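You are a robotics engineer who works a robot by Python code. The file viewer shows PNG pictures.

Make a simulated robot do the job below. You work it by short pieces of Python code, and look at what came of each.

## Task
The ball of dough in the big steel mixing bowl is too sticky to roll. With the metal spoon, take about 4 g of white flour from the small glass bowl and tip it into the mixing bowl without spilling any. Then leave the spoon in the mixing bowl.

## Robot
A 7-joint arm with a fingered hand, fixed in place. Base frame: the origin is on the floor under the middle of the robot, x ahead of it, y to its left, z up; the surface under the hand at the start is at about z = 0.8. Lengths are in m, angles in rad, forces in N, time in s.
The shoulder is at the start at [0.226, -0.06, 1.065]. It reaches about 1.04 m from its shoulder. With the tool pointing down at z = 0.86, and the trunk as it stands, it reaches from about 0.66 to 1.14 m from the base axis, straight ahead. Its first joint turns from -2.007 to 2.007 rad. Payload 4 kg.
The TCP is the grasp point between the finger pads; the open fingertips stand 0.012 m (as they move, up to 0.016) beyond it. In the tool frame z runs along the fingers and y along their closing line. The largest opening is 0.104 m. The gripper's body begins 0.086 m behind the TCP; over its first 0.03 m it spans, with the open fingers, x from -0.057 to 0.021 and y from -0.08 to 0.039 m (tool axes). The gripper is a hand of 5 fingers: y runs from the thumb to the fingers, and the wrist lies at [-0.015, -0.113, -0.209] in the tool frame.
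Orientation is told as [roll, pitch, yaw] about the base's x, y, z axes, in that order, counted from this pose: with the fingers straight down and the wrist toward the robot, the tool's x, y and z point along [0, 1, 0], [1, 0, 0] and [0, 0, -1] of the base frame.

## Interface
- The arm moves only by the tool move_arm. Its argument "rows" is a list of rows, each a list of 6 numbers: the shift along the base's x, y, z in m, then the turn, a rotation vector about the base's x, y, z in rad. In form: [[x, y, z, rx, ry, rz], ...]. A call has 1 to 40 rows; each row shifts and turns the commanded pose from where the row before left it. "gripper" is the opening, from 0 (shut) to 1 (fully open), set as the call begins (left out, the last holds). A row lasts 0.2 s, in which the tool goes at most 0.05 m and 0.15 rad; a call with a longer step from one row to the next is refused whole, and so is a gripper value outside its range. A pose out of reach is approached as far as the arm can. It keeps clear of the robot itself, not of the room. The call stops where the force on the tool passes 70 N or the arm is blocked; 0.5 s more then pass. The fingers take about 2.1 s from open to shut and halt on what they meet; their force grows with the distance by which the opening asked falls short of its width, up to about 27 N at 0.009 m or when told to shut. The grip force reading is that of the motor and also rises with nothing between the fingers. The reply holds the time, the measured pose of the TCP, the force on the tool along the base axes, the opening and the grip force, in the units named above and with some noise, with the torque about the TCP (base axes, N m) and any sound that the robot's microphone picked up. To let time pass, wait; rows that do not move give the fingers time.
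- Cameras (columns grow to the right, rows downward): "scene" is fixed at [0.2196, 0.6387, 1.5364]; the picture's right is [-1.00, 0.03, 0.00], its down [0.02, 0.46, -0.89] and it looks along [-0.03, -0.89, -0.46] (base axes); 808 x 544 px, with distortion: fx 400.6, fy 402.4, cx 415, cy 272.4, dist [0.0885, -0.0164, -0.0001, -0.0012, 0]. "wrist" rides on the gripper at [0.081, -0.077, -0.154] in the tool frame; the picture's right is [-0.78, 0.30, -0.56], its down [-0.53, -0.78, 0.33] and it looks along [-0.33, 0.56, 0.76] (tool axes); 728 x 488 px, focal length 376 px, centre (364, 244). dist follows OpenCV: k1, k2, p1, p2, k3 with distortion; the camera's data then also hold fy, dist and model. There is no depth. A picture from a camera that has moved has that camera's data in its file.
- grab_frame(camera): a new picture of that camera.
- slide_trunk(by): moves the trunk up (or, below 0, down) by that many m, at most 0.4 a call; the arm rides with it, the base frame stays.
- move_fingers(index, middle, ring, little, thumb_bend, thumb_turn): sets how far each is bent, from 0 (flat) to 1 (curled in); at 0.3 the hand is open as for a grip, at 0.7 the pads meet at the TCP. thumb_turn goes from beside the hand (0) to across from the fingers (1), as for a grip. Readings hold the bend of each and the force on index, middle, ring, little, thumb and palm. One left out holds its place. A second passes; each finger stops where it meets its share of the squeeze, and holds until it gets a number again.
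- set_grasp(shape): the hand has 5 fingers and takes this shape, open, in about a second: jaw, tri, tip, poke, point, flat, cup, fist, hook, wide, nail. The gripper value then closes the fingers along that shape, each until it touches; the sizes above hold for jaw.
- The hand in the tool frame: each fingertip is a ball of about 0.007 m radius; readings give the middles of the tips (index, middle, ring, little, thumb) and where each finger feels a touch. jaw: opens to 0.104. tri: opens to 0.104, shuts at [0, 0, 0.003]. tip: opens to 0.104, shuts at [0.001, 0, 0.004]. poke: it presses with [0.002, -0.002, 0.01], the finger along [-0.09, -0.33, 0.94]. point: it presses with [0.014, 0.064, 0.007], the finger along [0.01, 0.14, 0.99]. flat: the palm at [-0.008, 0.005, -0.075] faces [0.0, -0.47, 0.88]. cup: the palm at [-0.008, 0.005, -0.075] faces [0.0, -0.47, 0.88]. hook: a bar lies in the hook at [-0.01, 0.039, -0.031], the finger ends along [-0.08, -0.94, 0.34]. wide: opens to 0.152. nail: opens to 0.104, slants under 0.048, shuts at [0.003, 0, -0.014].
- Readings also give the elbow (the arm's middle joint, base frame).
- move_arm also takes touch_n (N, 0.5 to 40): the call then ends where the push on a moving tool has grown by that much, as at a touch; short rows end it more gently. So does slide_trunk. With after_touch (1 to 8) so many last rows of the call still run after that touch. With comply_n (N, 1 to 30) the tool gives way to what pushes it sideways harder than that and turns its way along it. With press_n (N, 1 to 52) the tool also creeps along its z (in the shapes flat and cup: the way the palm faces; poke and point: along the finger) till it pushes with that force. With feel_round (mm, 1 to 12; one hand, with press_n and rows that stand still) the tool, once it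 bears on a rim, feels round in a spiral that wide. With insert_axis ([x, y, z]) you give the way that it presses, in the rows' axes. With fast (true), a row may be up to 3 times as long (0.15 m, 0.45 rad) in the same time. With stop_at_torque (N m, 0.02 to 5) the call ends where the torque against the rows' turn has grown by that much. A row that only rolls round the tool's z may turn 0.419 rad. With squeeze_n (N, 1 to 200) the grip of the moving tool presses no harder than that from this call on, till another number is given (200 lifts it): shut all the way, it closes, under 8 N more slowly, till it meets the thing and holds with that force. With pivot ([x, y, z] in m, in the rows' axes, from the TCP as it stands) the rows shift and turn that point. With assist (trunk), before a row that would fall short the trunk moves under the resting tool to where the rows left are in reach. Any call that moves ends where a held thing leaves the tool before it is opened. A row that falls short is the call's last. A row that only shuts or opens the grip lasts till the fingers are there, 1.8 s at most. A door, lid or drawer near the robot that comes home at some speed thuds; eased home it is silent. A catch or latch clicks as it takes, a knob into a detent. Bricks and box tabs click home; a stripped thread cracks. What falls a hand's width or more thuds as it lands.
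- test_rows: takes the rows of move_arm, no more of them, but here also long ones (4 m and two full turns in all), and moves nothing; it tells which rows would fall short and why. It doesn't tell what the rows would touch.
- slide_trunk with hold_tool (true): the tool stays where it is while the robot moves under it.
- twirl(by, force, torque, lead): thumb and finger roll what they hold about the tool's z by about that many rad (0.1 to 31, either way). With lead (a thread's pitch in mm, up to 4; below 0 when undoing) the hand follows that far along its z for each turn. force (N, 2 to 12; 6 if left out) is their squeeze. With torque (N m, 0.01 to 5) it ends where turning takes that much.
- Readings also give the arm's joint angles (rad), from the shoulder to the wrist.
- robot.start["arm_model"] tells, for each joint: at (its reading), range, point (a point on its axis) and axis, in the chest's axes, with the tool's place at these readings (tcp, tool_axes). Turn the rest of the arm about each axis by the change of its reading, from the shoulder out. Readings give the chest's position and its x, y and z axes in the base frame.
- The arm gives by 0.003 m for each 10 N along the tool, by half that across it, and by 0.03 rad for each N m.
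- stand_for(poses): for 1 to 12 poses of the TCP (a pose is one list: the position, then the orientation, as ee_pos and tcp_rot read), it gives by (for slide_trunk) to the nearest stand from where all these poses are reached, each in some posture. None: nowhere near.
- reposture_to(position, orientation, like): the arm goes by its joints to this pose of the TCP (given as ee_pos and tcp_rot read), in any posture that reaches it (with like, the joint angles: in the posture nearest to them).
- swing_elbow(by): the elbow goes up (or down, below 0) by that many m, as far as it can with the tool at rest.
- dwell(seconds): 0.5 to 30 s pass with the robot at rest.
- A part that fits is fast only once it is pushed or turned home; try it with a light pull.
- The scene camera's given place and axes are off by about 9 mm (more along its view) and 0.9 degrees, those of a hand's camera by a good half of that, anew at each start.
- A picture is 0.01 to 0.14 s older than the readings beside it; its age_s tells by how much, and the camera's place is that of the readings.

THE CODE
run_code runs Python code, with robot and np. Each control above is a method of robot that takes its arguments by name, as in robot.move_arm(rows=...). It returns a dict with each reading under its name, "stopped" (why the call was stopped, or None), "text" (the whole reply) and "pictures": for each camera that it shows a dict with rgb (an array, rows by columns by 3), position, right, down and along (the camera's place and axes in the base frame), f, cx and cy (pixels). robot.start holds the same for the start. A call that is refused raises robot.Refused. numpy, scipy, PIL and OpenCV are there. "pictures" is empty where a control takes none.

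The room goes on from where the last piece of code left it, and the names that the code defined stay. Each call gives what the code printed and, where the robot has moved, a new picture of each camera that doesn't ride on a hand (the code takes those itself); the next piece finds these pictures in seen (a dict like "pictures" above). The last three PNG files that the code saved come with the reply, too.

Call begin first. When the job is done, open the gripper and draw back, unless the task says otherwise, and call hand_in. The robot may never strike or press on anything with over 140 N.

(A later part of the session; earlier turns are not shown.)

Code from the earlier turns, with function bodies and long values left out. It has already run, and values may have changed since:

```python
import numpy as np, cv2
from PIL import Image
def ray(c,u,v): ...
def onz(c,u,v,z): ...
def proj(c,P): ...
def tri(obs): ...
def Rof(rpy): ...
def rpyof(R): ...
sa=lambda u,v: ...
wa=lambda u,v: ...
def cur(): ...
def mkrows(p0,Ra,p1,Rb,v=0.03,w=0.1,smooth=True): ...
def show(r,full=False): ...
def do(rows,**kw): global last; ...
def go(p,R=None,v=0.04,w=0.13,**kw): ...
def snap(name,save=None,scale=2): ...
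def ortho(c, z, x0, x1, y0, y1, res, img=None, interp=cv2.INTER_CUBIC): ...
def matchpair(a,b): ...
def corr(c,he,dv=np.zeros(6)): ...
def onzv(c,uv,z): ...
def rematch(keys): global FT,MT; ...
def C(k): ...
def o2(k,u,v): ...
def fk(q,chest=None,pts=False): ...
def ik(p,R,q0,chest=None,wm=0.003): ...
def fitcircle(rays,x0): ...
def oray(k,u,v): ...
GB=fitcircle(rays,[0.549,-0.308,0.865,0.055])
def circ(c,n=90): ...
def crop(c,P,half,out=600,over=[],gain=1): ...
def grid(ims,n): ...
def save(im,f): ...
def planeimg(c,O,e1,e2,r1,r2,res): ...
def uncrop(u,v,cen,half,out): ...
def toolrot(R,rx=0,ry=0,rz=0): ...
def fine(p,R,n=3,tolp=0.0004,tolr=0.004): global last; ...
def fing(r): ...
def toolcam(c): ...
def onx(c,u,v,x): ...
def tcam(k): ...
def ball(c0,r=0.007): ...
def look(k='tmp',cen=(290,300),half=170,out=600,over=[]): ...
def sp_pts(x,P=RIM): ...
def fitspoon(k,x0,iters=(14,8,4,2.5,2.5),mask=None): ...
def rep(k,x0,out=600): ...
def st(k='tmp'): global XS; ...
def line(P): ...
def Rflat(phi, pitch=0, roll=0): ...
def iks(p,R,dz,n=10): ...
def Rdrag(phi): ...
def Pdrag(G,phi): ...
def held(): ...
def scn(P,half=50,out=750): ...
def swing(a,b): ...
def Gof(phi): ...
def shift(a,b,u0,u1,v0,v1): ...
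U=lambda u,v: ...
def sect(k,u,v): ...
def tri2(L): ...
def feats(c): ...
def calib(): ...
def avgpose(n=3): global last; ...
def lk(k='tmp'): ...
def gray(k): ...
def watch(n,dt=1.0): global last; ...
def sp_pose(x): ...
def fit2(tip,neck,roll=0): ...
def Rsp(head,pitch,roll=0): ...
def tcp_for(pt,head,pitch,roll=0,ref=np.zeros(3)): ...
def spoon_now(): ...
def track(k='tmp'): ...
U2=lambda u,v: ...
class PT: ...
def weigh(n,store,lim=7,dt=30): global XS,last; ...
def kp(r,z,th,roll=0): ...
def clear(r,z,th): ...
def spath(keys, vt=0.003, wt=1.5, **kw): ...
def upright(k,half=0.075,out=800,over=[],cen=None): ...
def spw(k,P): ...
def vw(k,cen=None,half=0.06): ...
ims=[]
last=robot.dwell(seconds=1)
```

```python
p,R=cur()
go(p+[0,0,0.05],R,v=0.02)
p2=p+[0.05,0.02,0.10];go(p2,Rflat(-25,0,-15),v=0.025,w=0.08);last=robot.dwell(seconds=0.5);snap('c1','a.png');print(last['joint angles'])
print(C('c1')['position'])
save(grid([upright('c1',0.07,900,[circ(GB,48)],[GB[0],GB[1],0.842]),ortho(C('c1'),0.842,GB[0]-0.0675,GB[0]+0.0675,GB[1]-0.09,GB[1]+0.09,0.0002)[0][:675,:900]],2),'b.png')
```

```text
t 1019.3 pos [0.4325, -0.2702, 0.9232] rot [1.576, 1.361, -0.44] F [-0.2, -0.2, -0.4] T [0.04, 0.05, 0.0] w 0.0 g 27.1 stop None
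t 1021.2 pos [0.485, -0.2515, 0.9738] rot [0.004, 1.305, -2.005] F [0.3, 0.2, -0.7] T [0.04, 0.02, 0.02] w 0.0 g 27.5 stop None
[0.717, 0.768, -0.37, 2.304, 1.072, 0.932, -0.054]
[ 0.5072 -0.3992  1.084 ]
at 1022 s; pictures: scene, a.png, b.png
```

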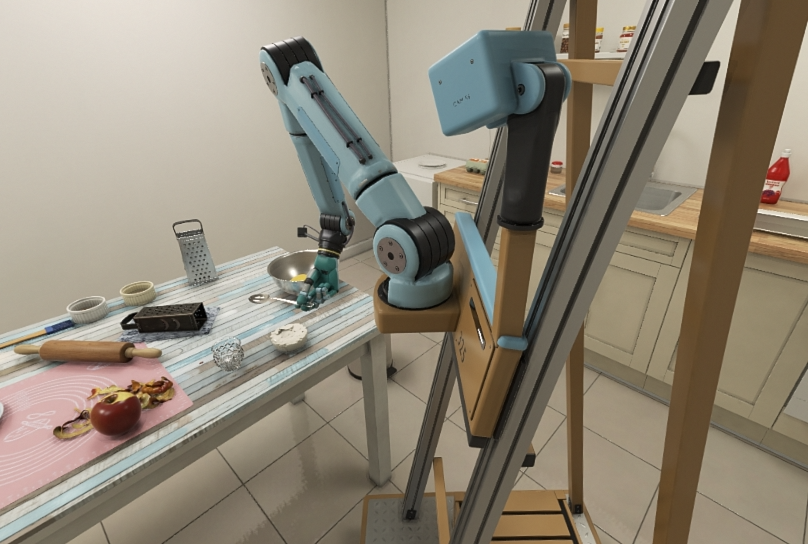

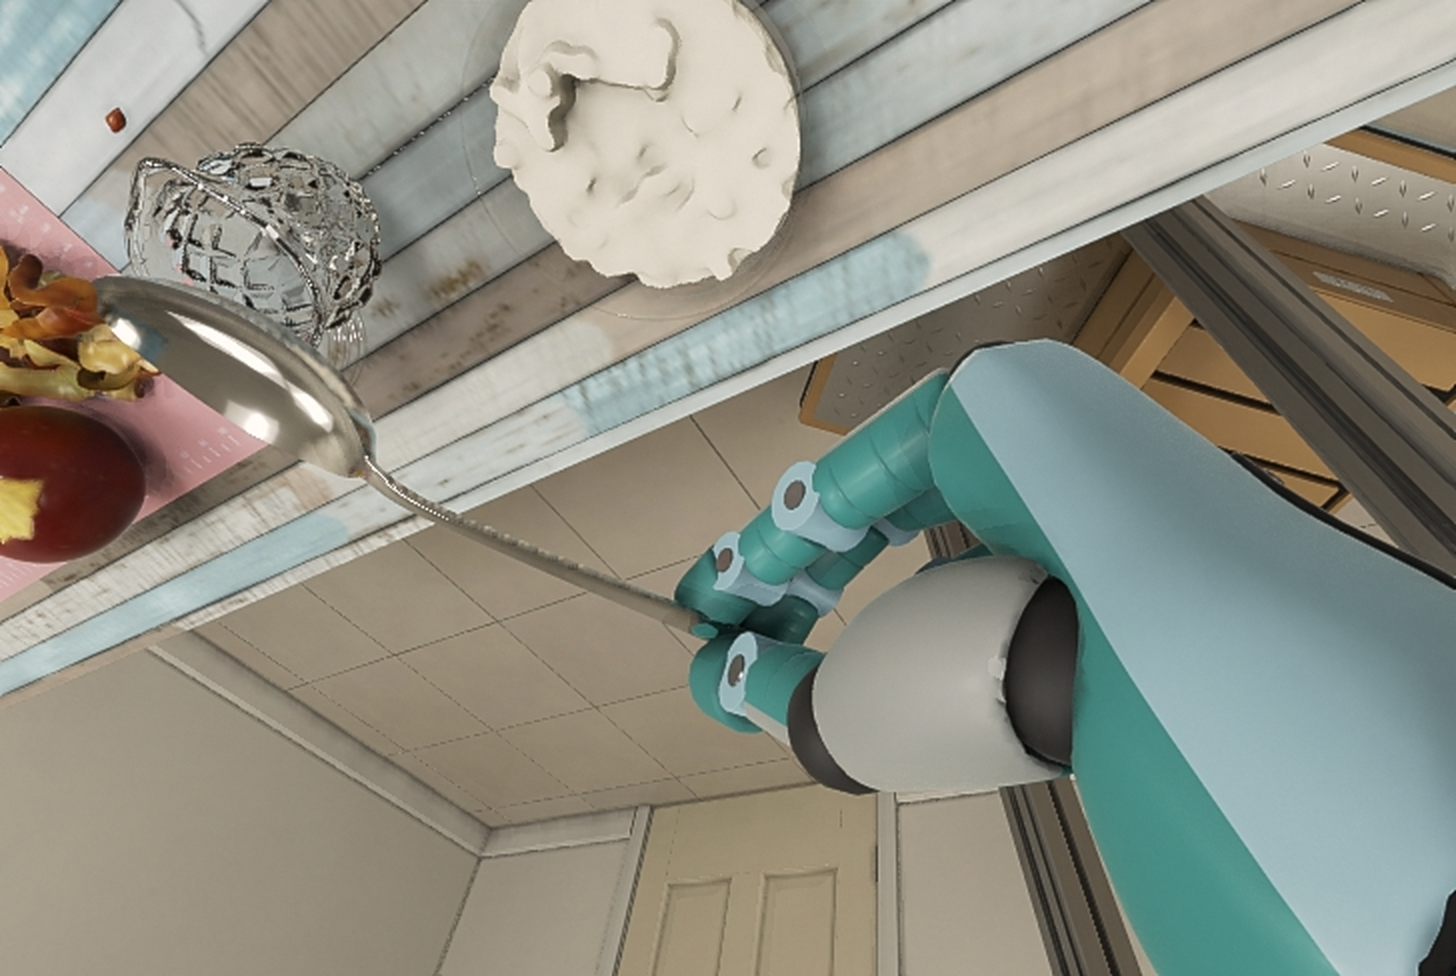

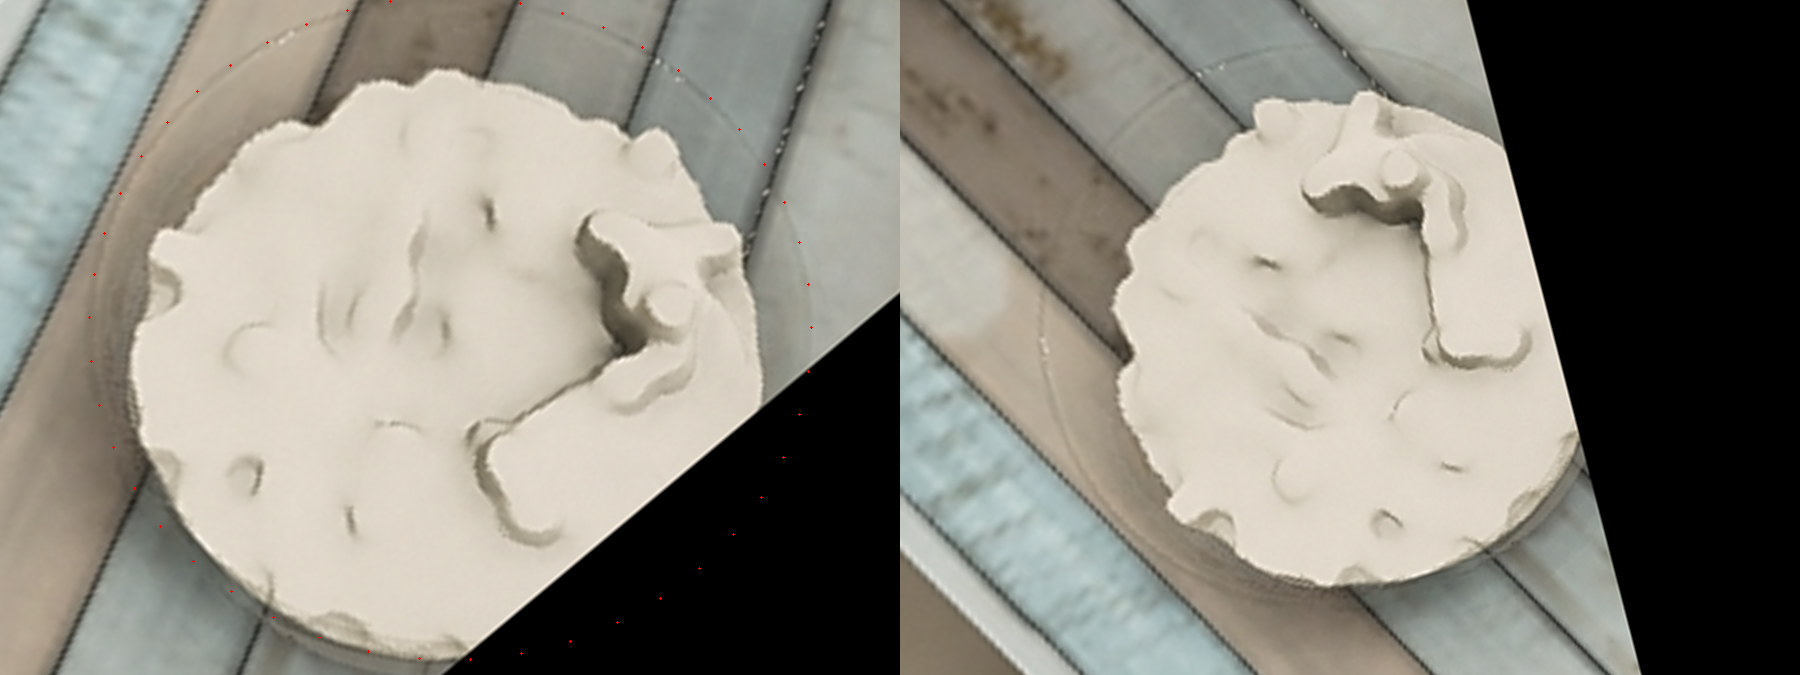

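```python
fit2((93/2-.25,283/2-.25),(367/2-.25,467/2-.25))
KEY=[(-0.022,0.848,68),(-0.010,0.829,63),(0.002,0.817,55),(0.015,0.813,45),(0.026,0.816,36),(0.031,0.830,25),(0.031,0.852,14)]
for a,b in zip(KEY,KEY[1:]):
    for t in (0,0.5): k=np.array(a)*(1-t)+np.array(b)*t;print(k,np.round(clear(*k),4))
go(*kp(-0.022,0.90,45),v=0.02,w=0.06)
spath([(-0.022,0.90,45),(-0.022,0.868,68),KEY[0]],0.004,3)
ims=[];vw('d0')
spath(KEY[0:2],0.0015,1.0,touch_n=3);last=robot.dwell(seconds=2);print(last['mean force']);vw('d1')
save(grid(ims,2),'a.png');print(last['joint angles'])
```

```text
rpy [-0.  -3.3  0.3] slide 0.0001 [-0.1  0.2  0.2 -0.3 -0.   0. ] tip in tool [0.1515 0.0017 0.0197]
[-0.022  0.848 68.   ] [0.014  0.848  0.9385]
[-0.016   0.8385 65.5   ] [0.0106 0.8385 0.9245]
[-0.01   0.829 63.   ] [0.0118 0.829  0.9104]
[-0.004  0.823 59.   ] [0.0127 0.823  0.8967]
[ 0.002  0.817 55.   ] [0.014  0.817  0.8826]
[ 0.0085  0.815  50.    ] [0.0159 0.815  0.87  ]
[ 0.015  0.813 45.   ] [0.0117 0.813  0.857 ]
[ 0.0205  0.8145 40.5   ] [0.0094 0.8139 0.8484]
[ 0.026  0.816 36.   ] [0.0064 0.8149 0.8395]
[ 0.0285  0.823  30.5   ] [0.0056 0.8212 0.8336]
[ 0.031  0.83  25.   ] [0.0047 0.8268 0.8276]
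[ 0.031  0.841 19.5  ] [0.0073 0.8361 0.8257]
t 1025.3 pos [0.4133, -0.261, 0.9922] rot [-1.45, 0.986, 2.825] F [0.4, -0.6, -0.7] T [0.0, 0.05, 0.0] w 0.0 g 27.4 stop None
t 1028.6 pos [0.4552, -0.2762, 0.9799] rot [-1.462, 0.588, 2.821] F [1.0, 0.4, -0.4] T [-0.01, 0.0, 0.02] w 0.0 g 26.8 stop None
 tip r -0.0229 lat 0.0012 z 0.8476 [-20.   67.9  -0.2] [15.5, 11.6]
t 1032.3 pos [0.4576, -0.2781, 0.9549] rot [-1.459, 0.67, 2.823] F [0.1, 0.6, -1.2] T [0.0, 0.04, 0.03] w 0.0 g 26.9 stop None
 tip r -0.0094 lat 0.0002 z 0.8294 [-20.   63.2  -0.2] [15.2, 12.0]
[-0.24, 0.03, -0.29]
[0.614, 1.105, -0.534, 1.909, 0.653, 1.532, 0.761]
at 1036 s; pictures: scene, a.png
```

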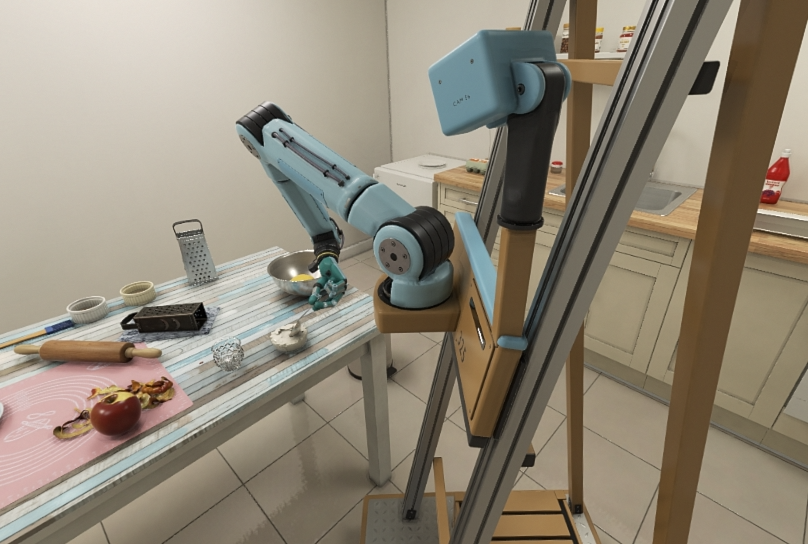

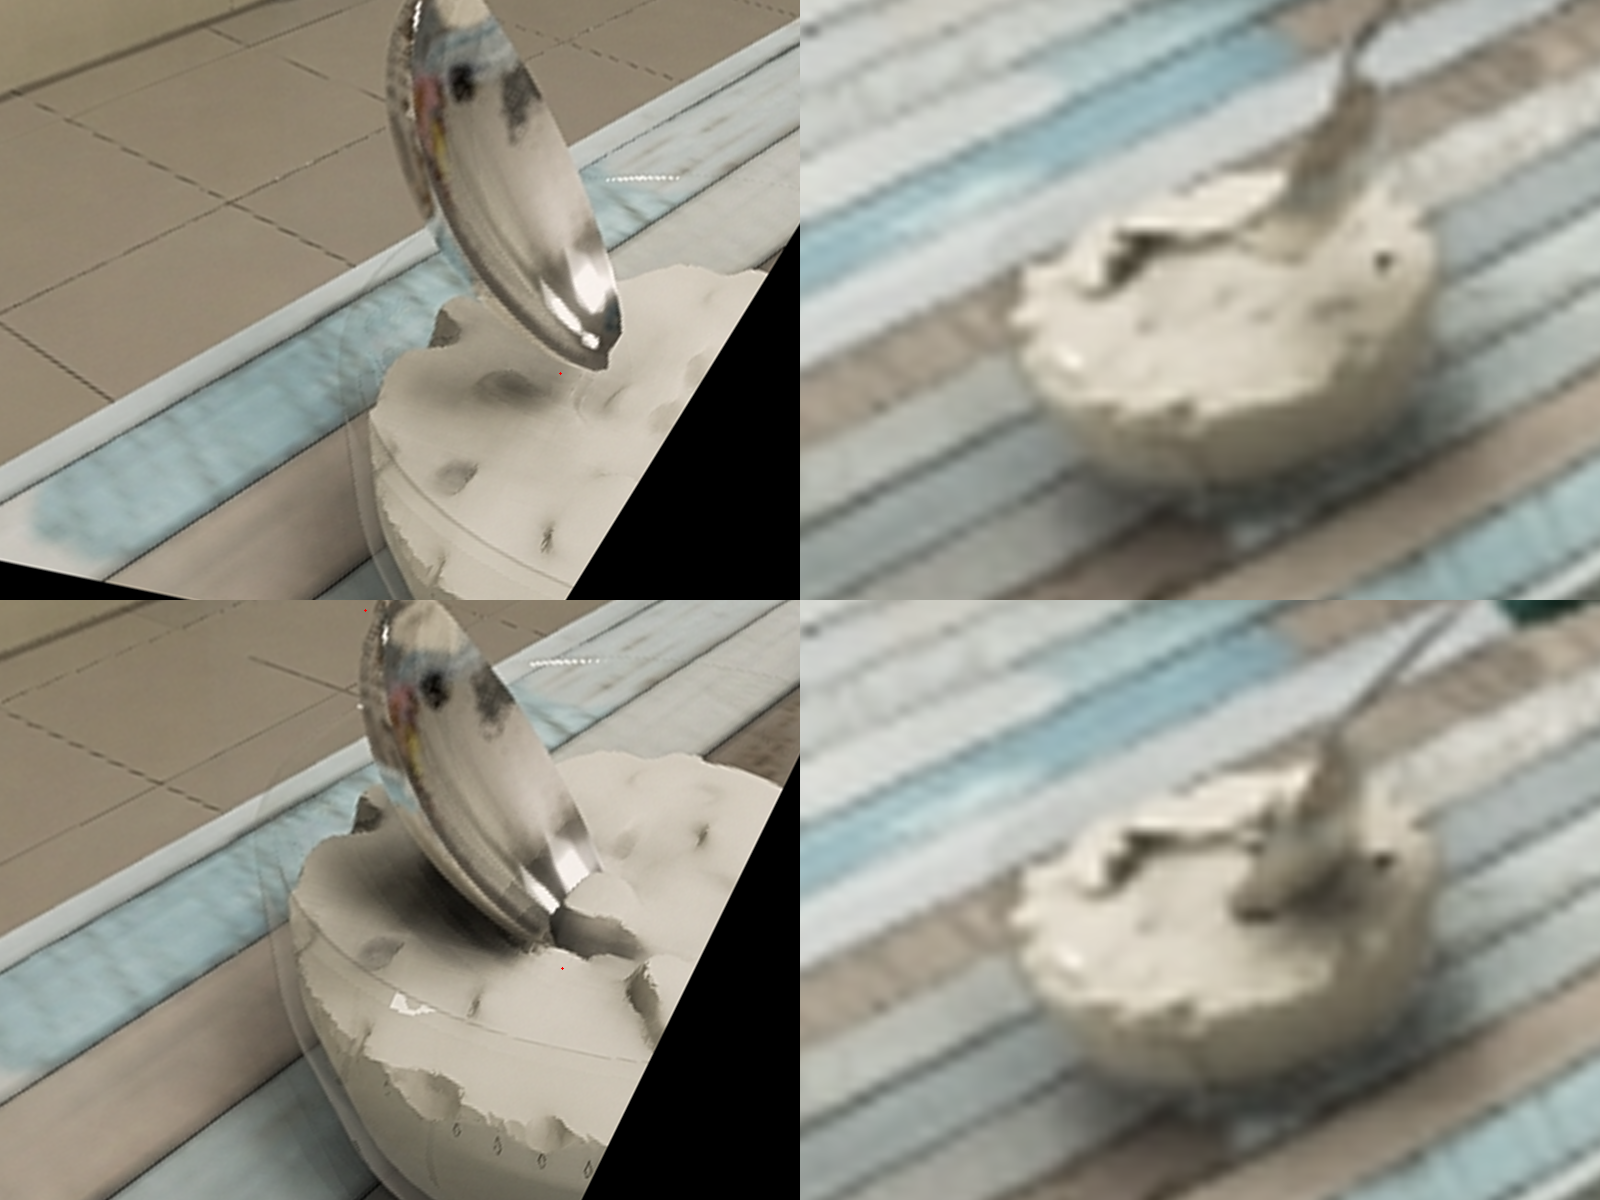

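```python
ims=[]
spath([KEY[1],(-0.003,0.816,57)],0.0015,1.0,touch_n=3);last=robot.dwell(seconds=2);print(last['mean force']);vw('d2')
if not last['stopped'] and last['mean force'][2]<1.5:
    spath([(-0.003,0.816,57),(0.007,0.812,49)],0.0015,1.0,touch_n=3);last=robot.dwell(seconds=2);print(last['mean force']);vw('d3')
fing(last);save(grid(ims,2),'a.png')
```

```text
t 1042.0 pos [0.4514, -0.2789, 0.9313] rot [-1.459, 0.78, 2.817] F [-0.3, -0.3, 0.1] T [-0.02, -0.02, -0.03] w 0.0 g 26.7 stop None
 tip r -0.0017 lat -0.0029 z 0.8162 [-20.   56.9   0.2] [14.1, 13.1]
[-0.05, -0.03, 0.23]
t 1048.7 pos [0.4463, -0.271, 0.9121] rot [-1.447, 0.92, 2.826] F [-0.2, -0.5, 0.8] T [0.03, 0.01, 0.01] w 0.0 g 27.6 stop None
 tip r 0.0059 lat 0.0024 z 0.8123 [-20.3  48.9  -0.2] [13.3, 13.8]
[-0.33, -0.05, 0.45]
0.0 27.5 bend [0.7, 0.7, 1.0, 1.0, 0.71, 1.0] ff [13.4, 13.7, 0.0, 0.0, 27.2, 0.0] 
  tips [[0.0087, 0.0041, 0.0045], [-0.0085, 0.0055, 0.0024], [0.0006, -0.0068, 0.0032]] 
  touch [[0.008, -0.0005, 0.0042], [-0.0081, 0.0009, 0.0029], None, None, [0.0019, -0.0014, 0.0031]]
at 1053 s; pictures: scene, a.png
```

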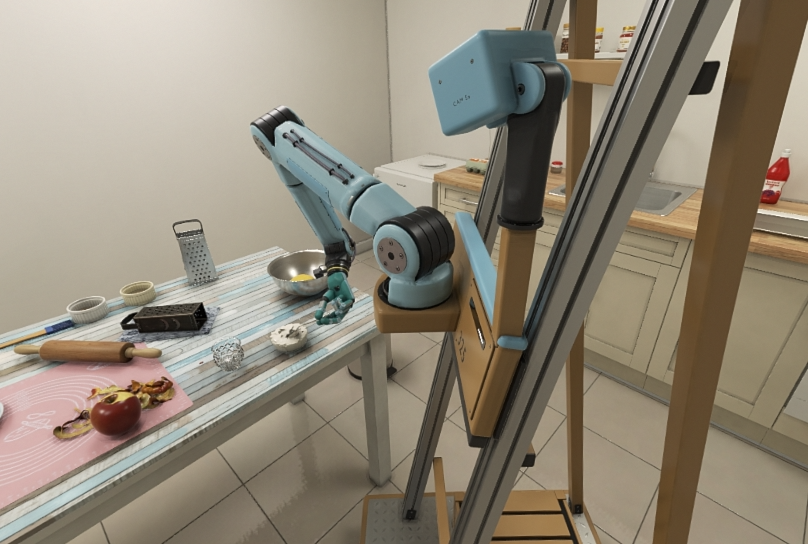

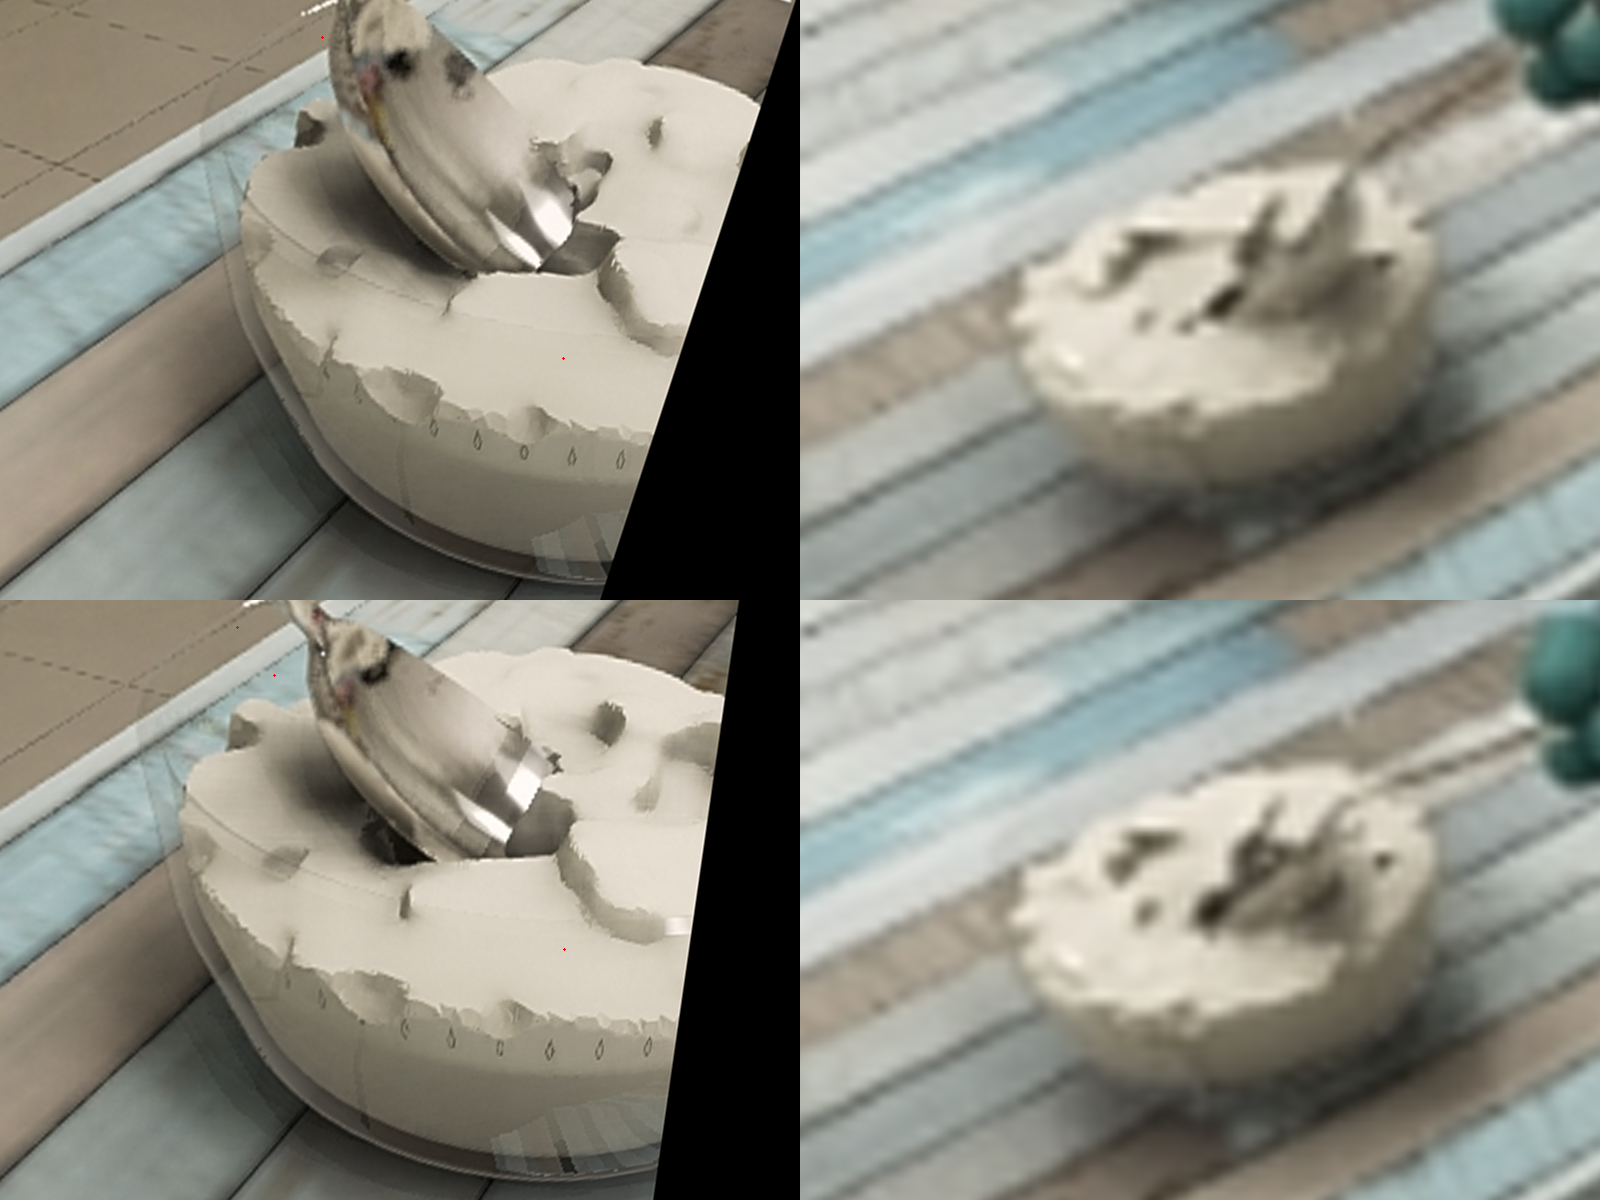

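```python
import inspect
print(last['text'])
ims=[]
vw('n0')
save(grid(ims,2),'n0.png')
```

```text
time: 1051.1
ee_pos: [0.4462, -0.271, 0.9119]
tcp_rot: [-1.447, 0.922, 2.826]
contact_force: [-0.2, -0.5, 0.0]
mean force: [-0.33, -0.05, 0.45]
wrist_torque: [-0.03, -0.06, -0.02]
grip_width: 0.0
grasp_force: 27.5
shape: tri
bend: [0.7, 0.7, 1.0, 1.0, 0.71, 1.0]
finger forces: [13.4, 13.7, 0.0, 0.0, 27.2, 0.0]
fingertips: [[0.0087, 0.0041, 0.0045], [-0.0085, 0.0055, 0.0024], [-0.0251, -0.0031, -0.0647], [-0.0373, -0.005, -0.0702], [0.0006, -0.0068, 0.0032]]
touch: [[0.008, -0.0005, 0.0042], [-0.0081, 0.0009, 0.0029], -, -, [0.0019, -0.0014, 0.0031]]
joint angles: [0.703, 1.126, -0.459, 1.979, 0.761, 1.328, 0.506]
elbow: [0.4894, -0.3336, 1.3681]
trunk travel left (down, up): [-0.754, 0.156]
chest position: [0.1998, -0.0008, 1.2177]
chest axes: [[1.0, 0.0, -0.0008], [0.0, 1.0, 0.001], [0.0008, -0.001, 1.0]]
at 1057 s; pictures: n0.png
```

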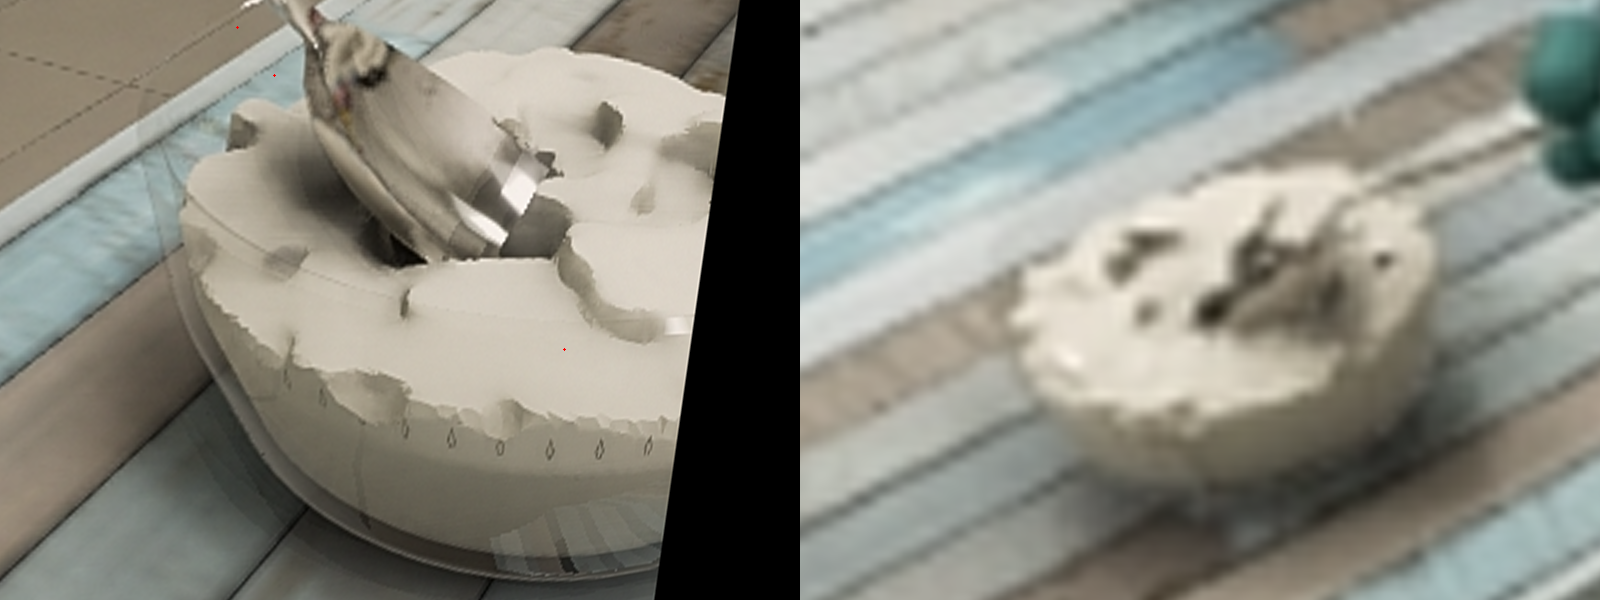

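```python
snap('n0',save='w.png')
s=robot.grab_frame(camera='scene')['pictures']['scene']
Image.fromarray(s['rgb']).resize((1616,1088),Image.LANCZOS).save('s.png')
for k in [(0.007,0.812,49),(0.015,0.813,45),(0.022,0.815,40),(0.026,0.816,36),(0.031,0.83,25),(0.031,0.852,14)]: print(k,np.round(clear(*k),4))
import time
```

```text
(0.007, 0.812, 49) [0.0113 0.812  0.8648]
(0.015, 0.813, 45) [0.0117 0.813  0.857 ]
(0.022, 0.815, 40) [0.0097 0.8144 0.8477]
(0.026, 0.816, 36) [0.0064 0.8149 0.8395]
(0.031, 0.83, 25) [0.0047 0.8268 0.8276]
(0.031, 0.852, 14) [0.0102 0.8454 0.8239]
at 1061 s; pictures: w.png, s.png
```

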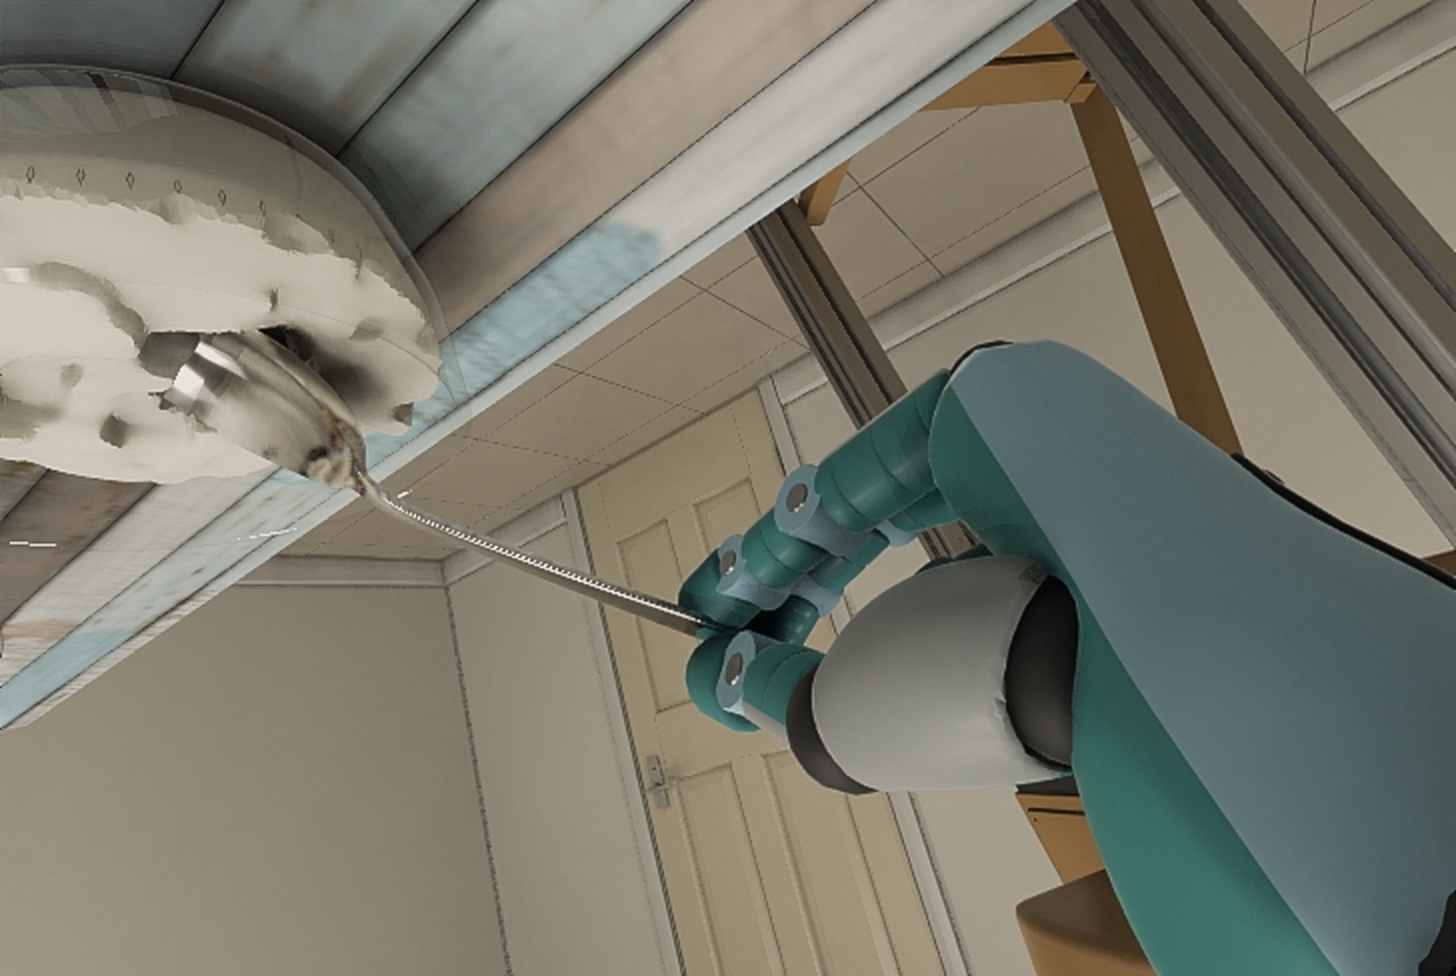

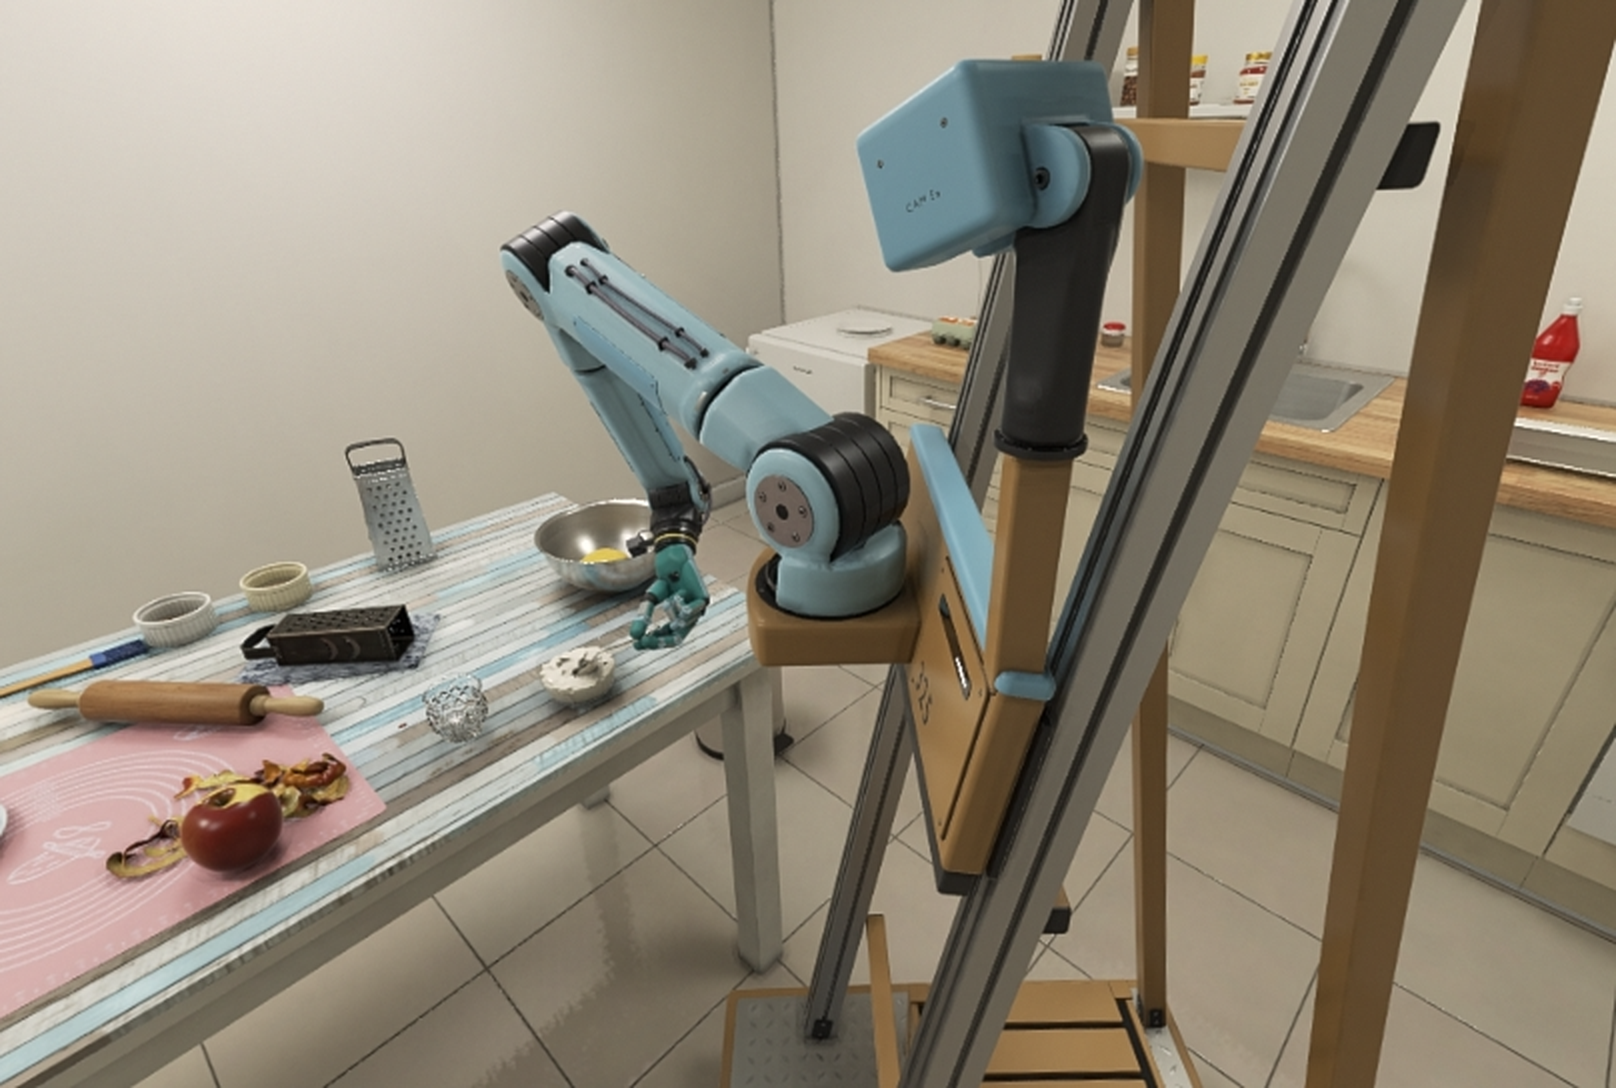

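```python
ims=[]
spath([(0.007,0.812,49),(0.014,0.8125,45)],vt=0.002,wt=1.0,touch_n=3)
last=robot.dwell(seconds=1.5);print(last['mean force'])
vw('n1')
spath([(0.014,0.8125,45),(0.020,0.814,40)],vt=0.002,wt=1.0,touch_n=3)
last=robot.dwell(seconds=1.5);print(last['mean force'])
vw('n2')
save(grid(ims,2),'n0.png')
```

```text
t 1065.2 pos [0.4469, -0.2744, 0.9046] rot [-1.451, 0.982, 2.828] F [0.2, 0.4, 0.3] T [-0.02, -0.01, 0.03] w 0.0 g 26.5 stop None
 tip r 0.0135 lat 0.0005 z 0.8122 [-19.7  45.4   0.2] [13.4, 14.1]
[-0.15, 0.03, 0.47]
t 1070.7 pos [0.4453, -0.2749, 0.8935] rot [-1.443, 1.075, 2.836] F [-0.4, -0.1, 0.5] T [0.01, -0.05, 0.0] w 0.0 g 26.6 stop None
 tip r 0.0203 lat -0.0005 z 0.8128 [-19.7  40.    0.1] [11.2, 15.3]
[0.06, 0.17, 0.62]
at 1075 s; pictures: scene, n0.png
```

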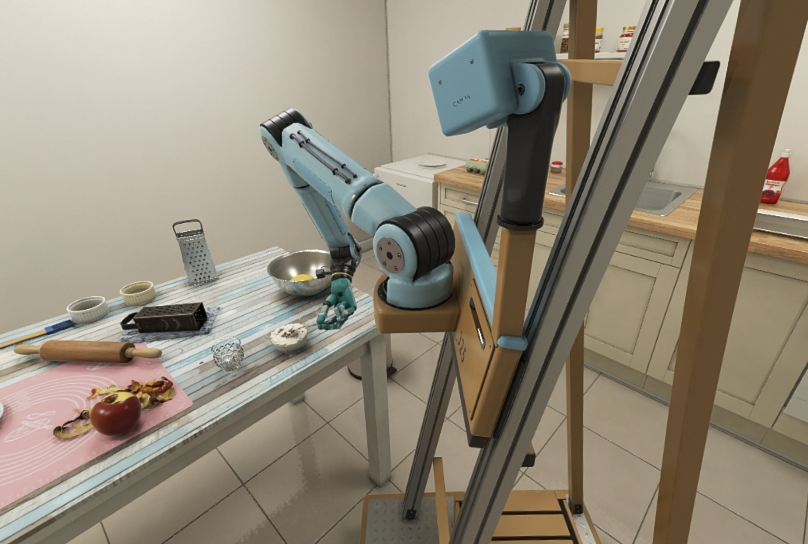

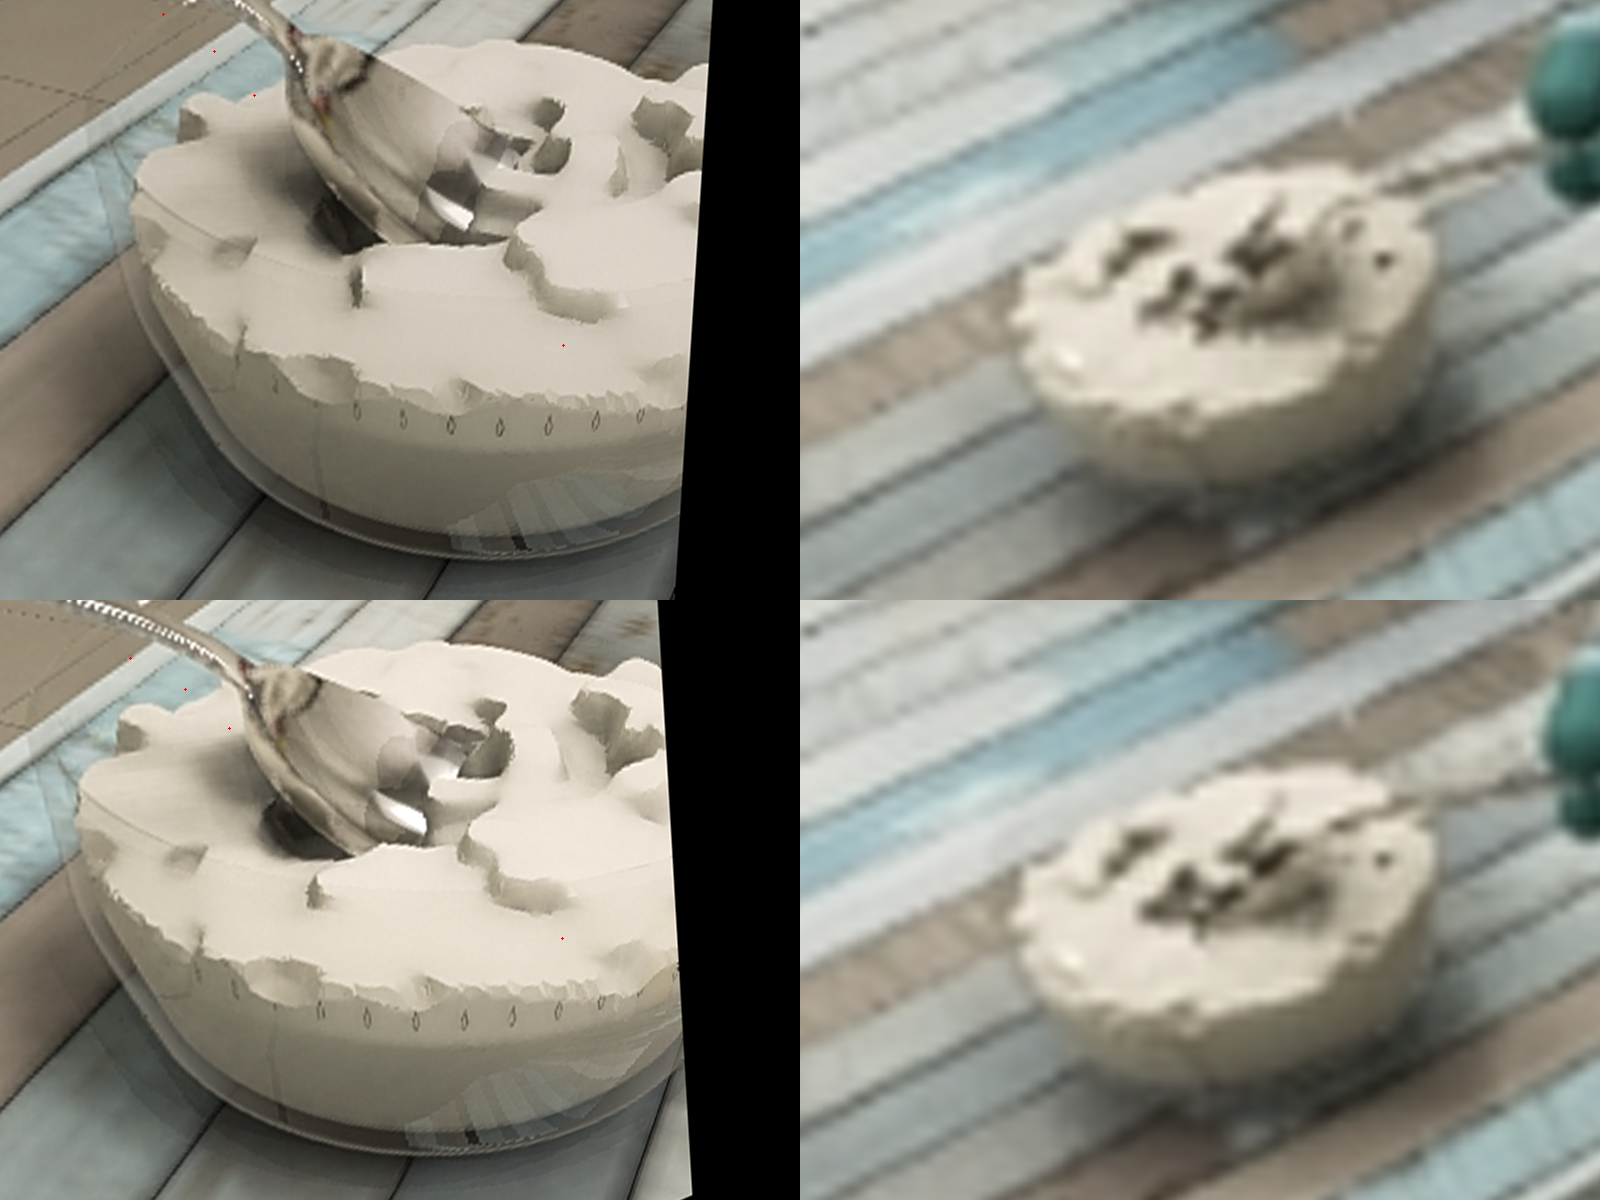

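```python
ims=[]
spath([(0.020,0.814,40),(0.026,0.818,34)],vt=0.002,wt=1.0,touch_n=3)
last=robot.dwell(seconds=1.5);print(last['mean force'])
vw('n3')
spath([(0.026,0.818,34),(0.029,0.826,28)],vt=0.002,wt=1.0,touch_n=3)
last=robot.dwell(seconds=1.5);print(last['mean force'])
vw('n4')
save(grid(ims,2),'n0.png')
```

```text
t 1079.2 pos [0.4441, -0.2722, 0.885] rot [-1.429, 1.181, 2.84] F [-0.4, -0.9, 0.0] T [0.02, -0.04, 0.02] w 0.0 g 26.4 stop None
 tip r 0.0261 lat 0.0004 z 0.8186 [-20.2  34.    0. ] [12.9, 14.1]
[-0.25, 0.22, 0.22]
t 1085.0 pos [0.4393, -0.2725, 0.8787] rot [-1.406, 1.283, 2.865] F [-0.7, -0.3, -0.3] T [-0.01, -0.02, -0.02] w 0.0 g 26.8 stop None
 tip r 0.0277 lat -0.0011 z 0.8267 [-20.1  28.1  -0. ] [12.9, 13.8]
[-0.2, -0.33, -0.14]
at 1089 s; pictures: scene, n0.png
```

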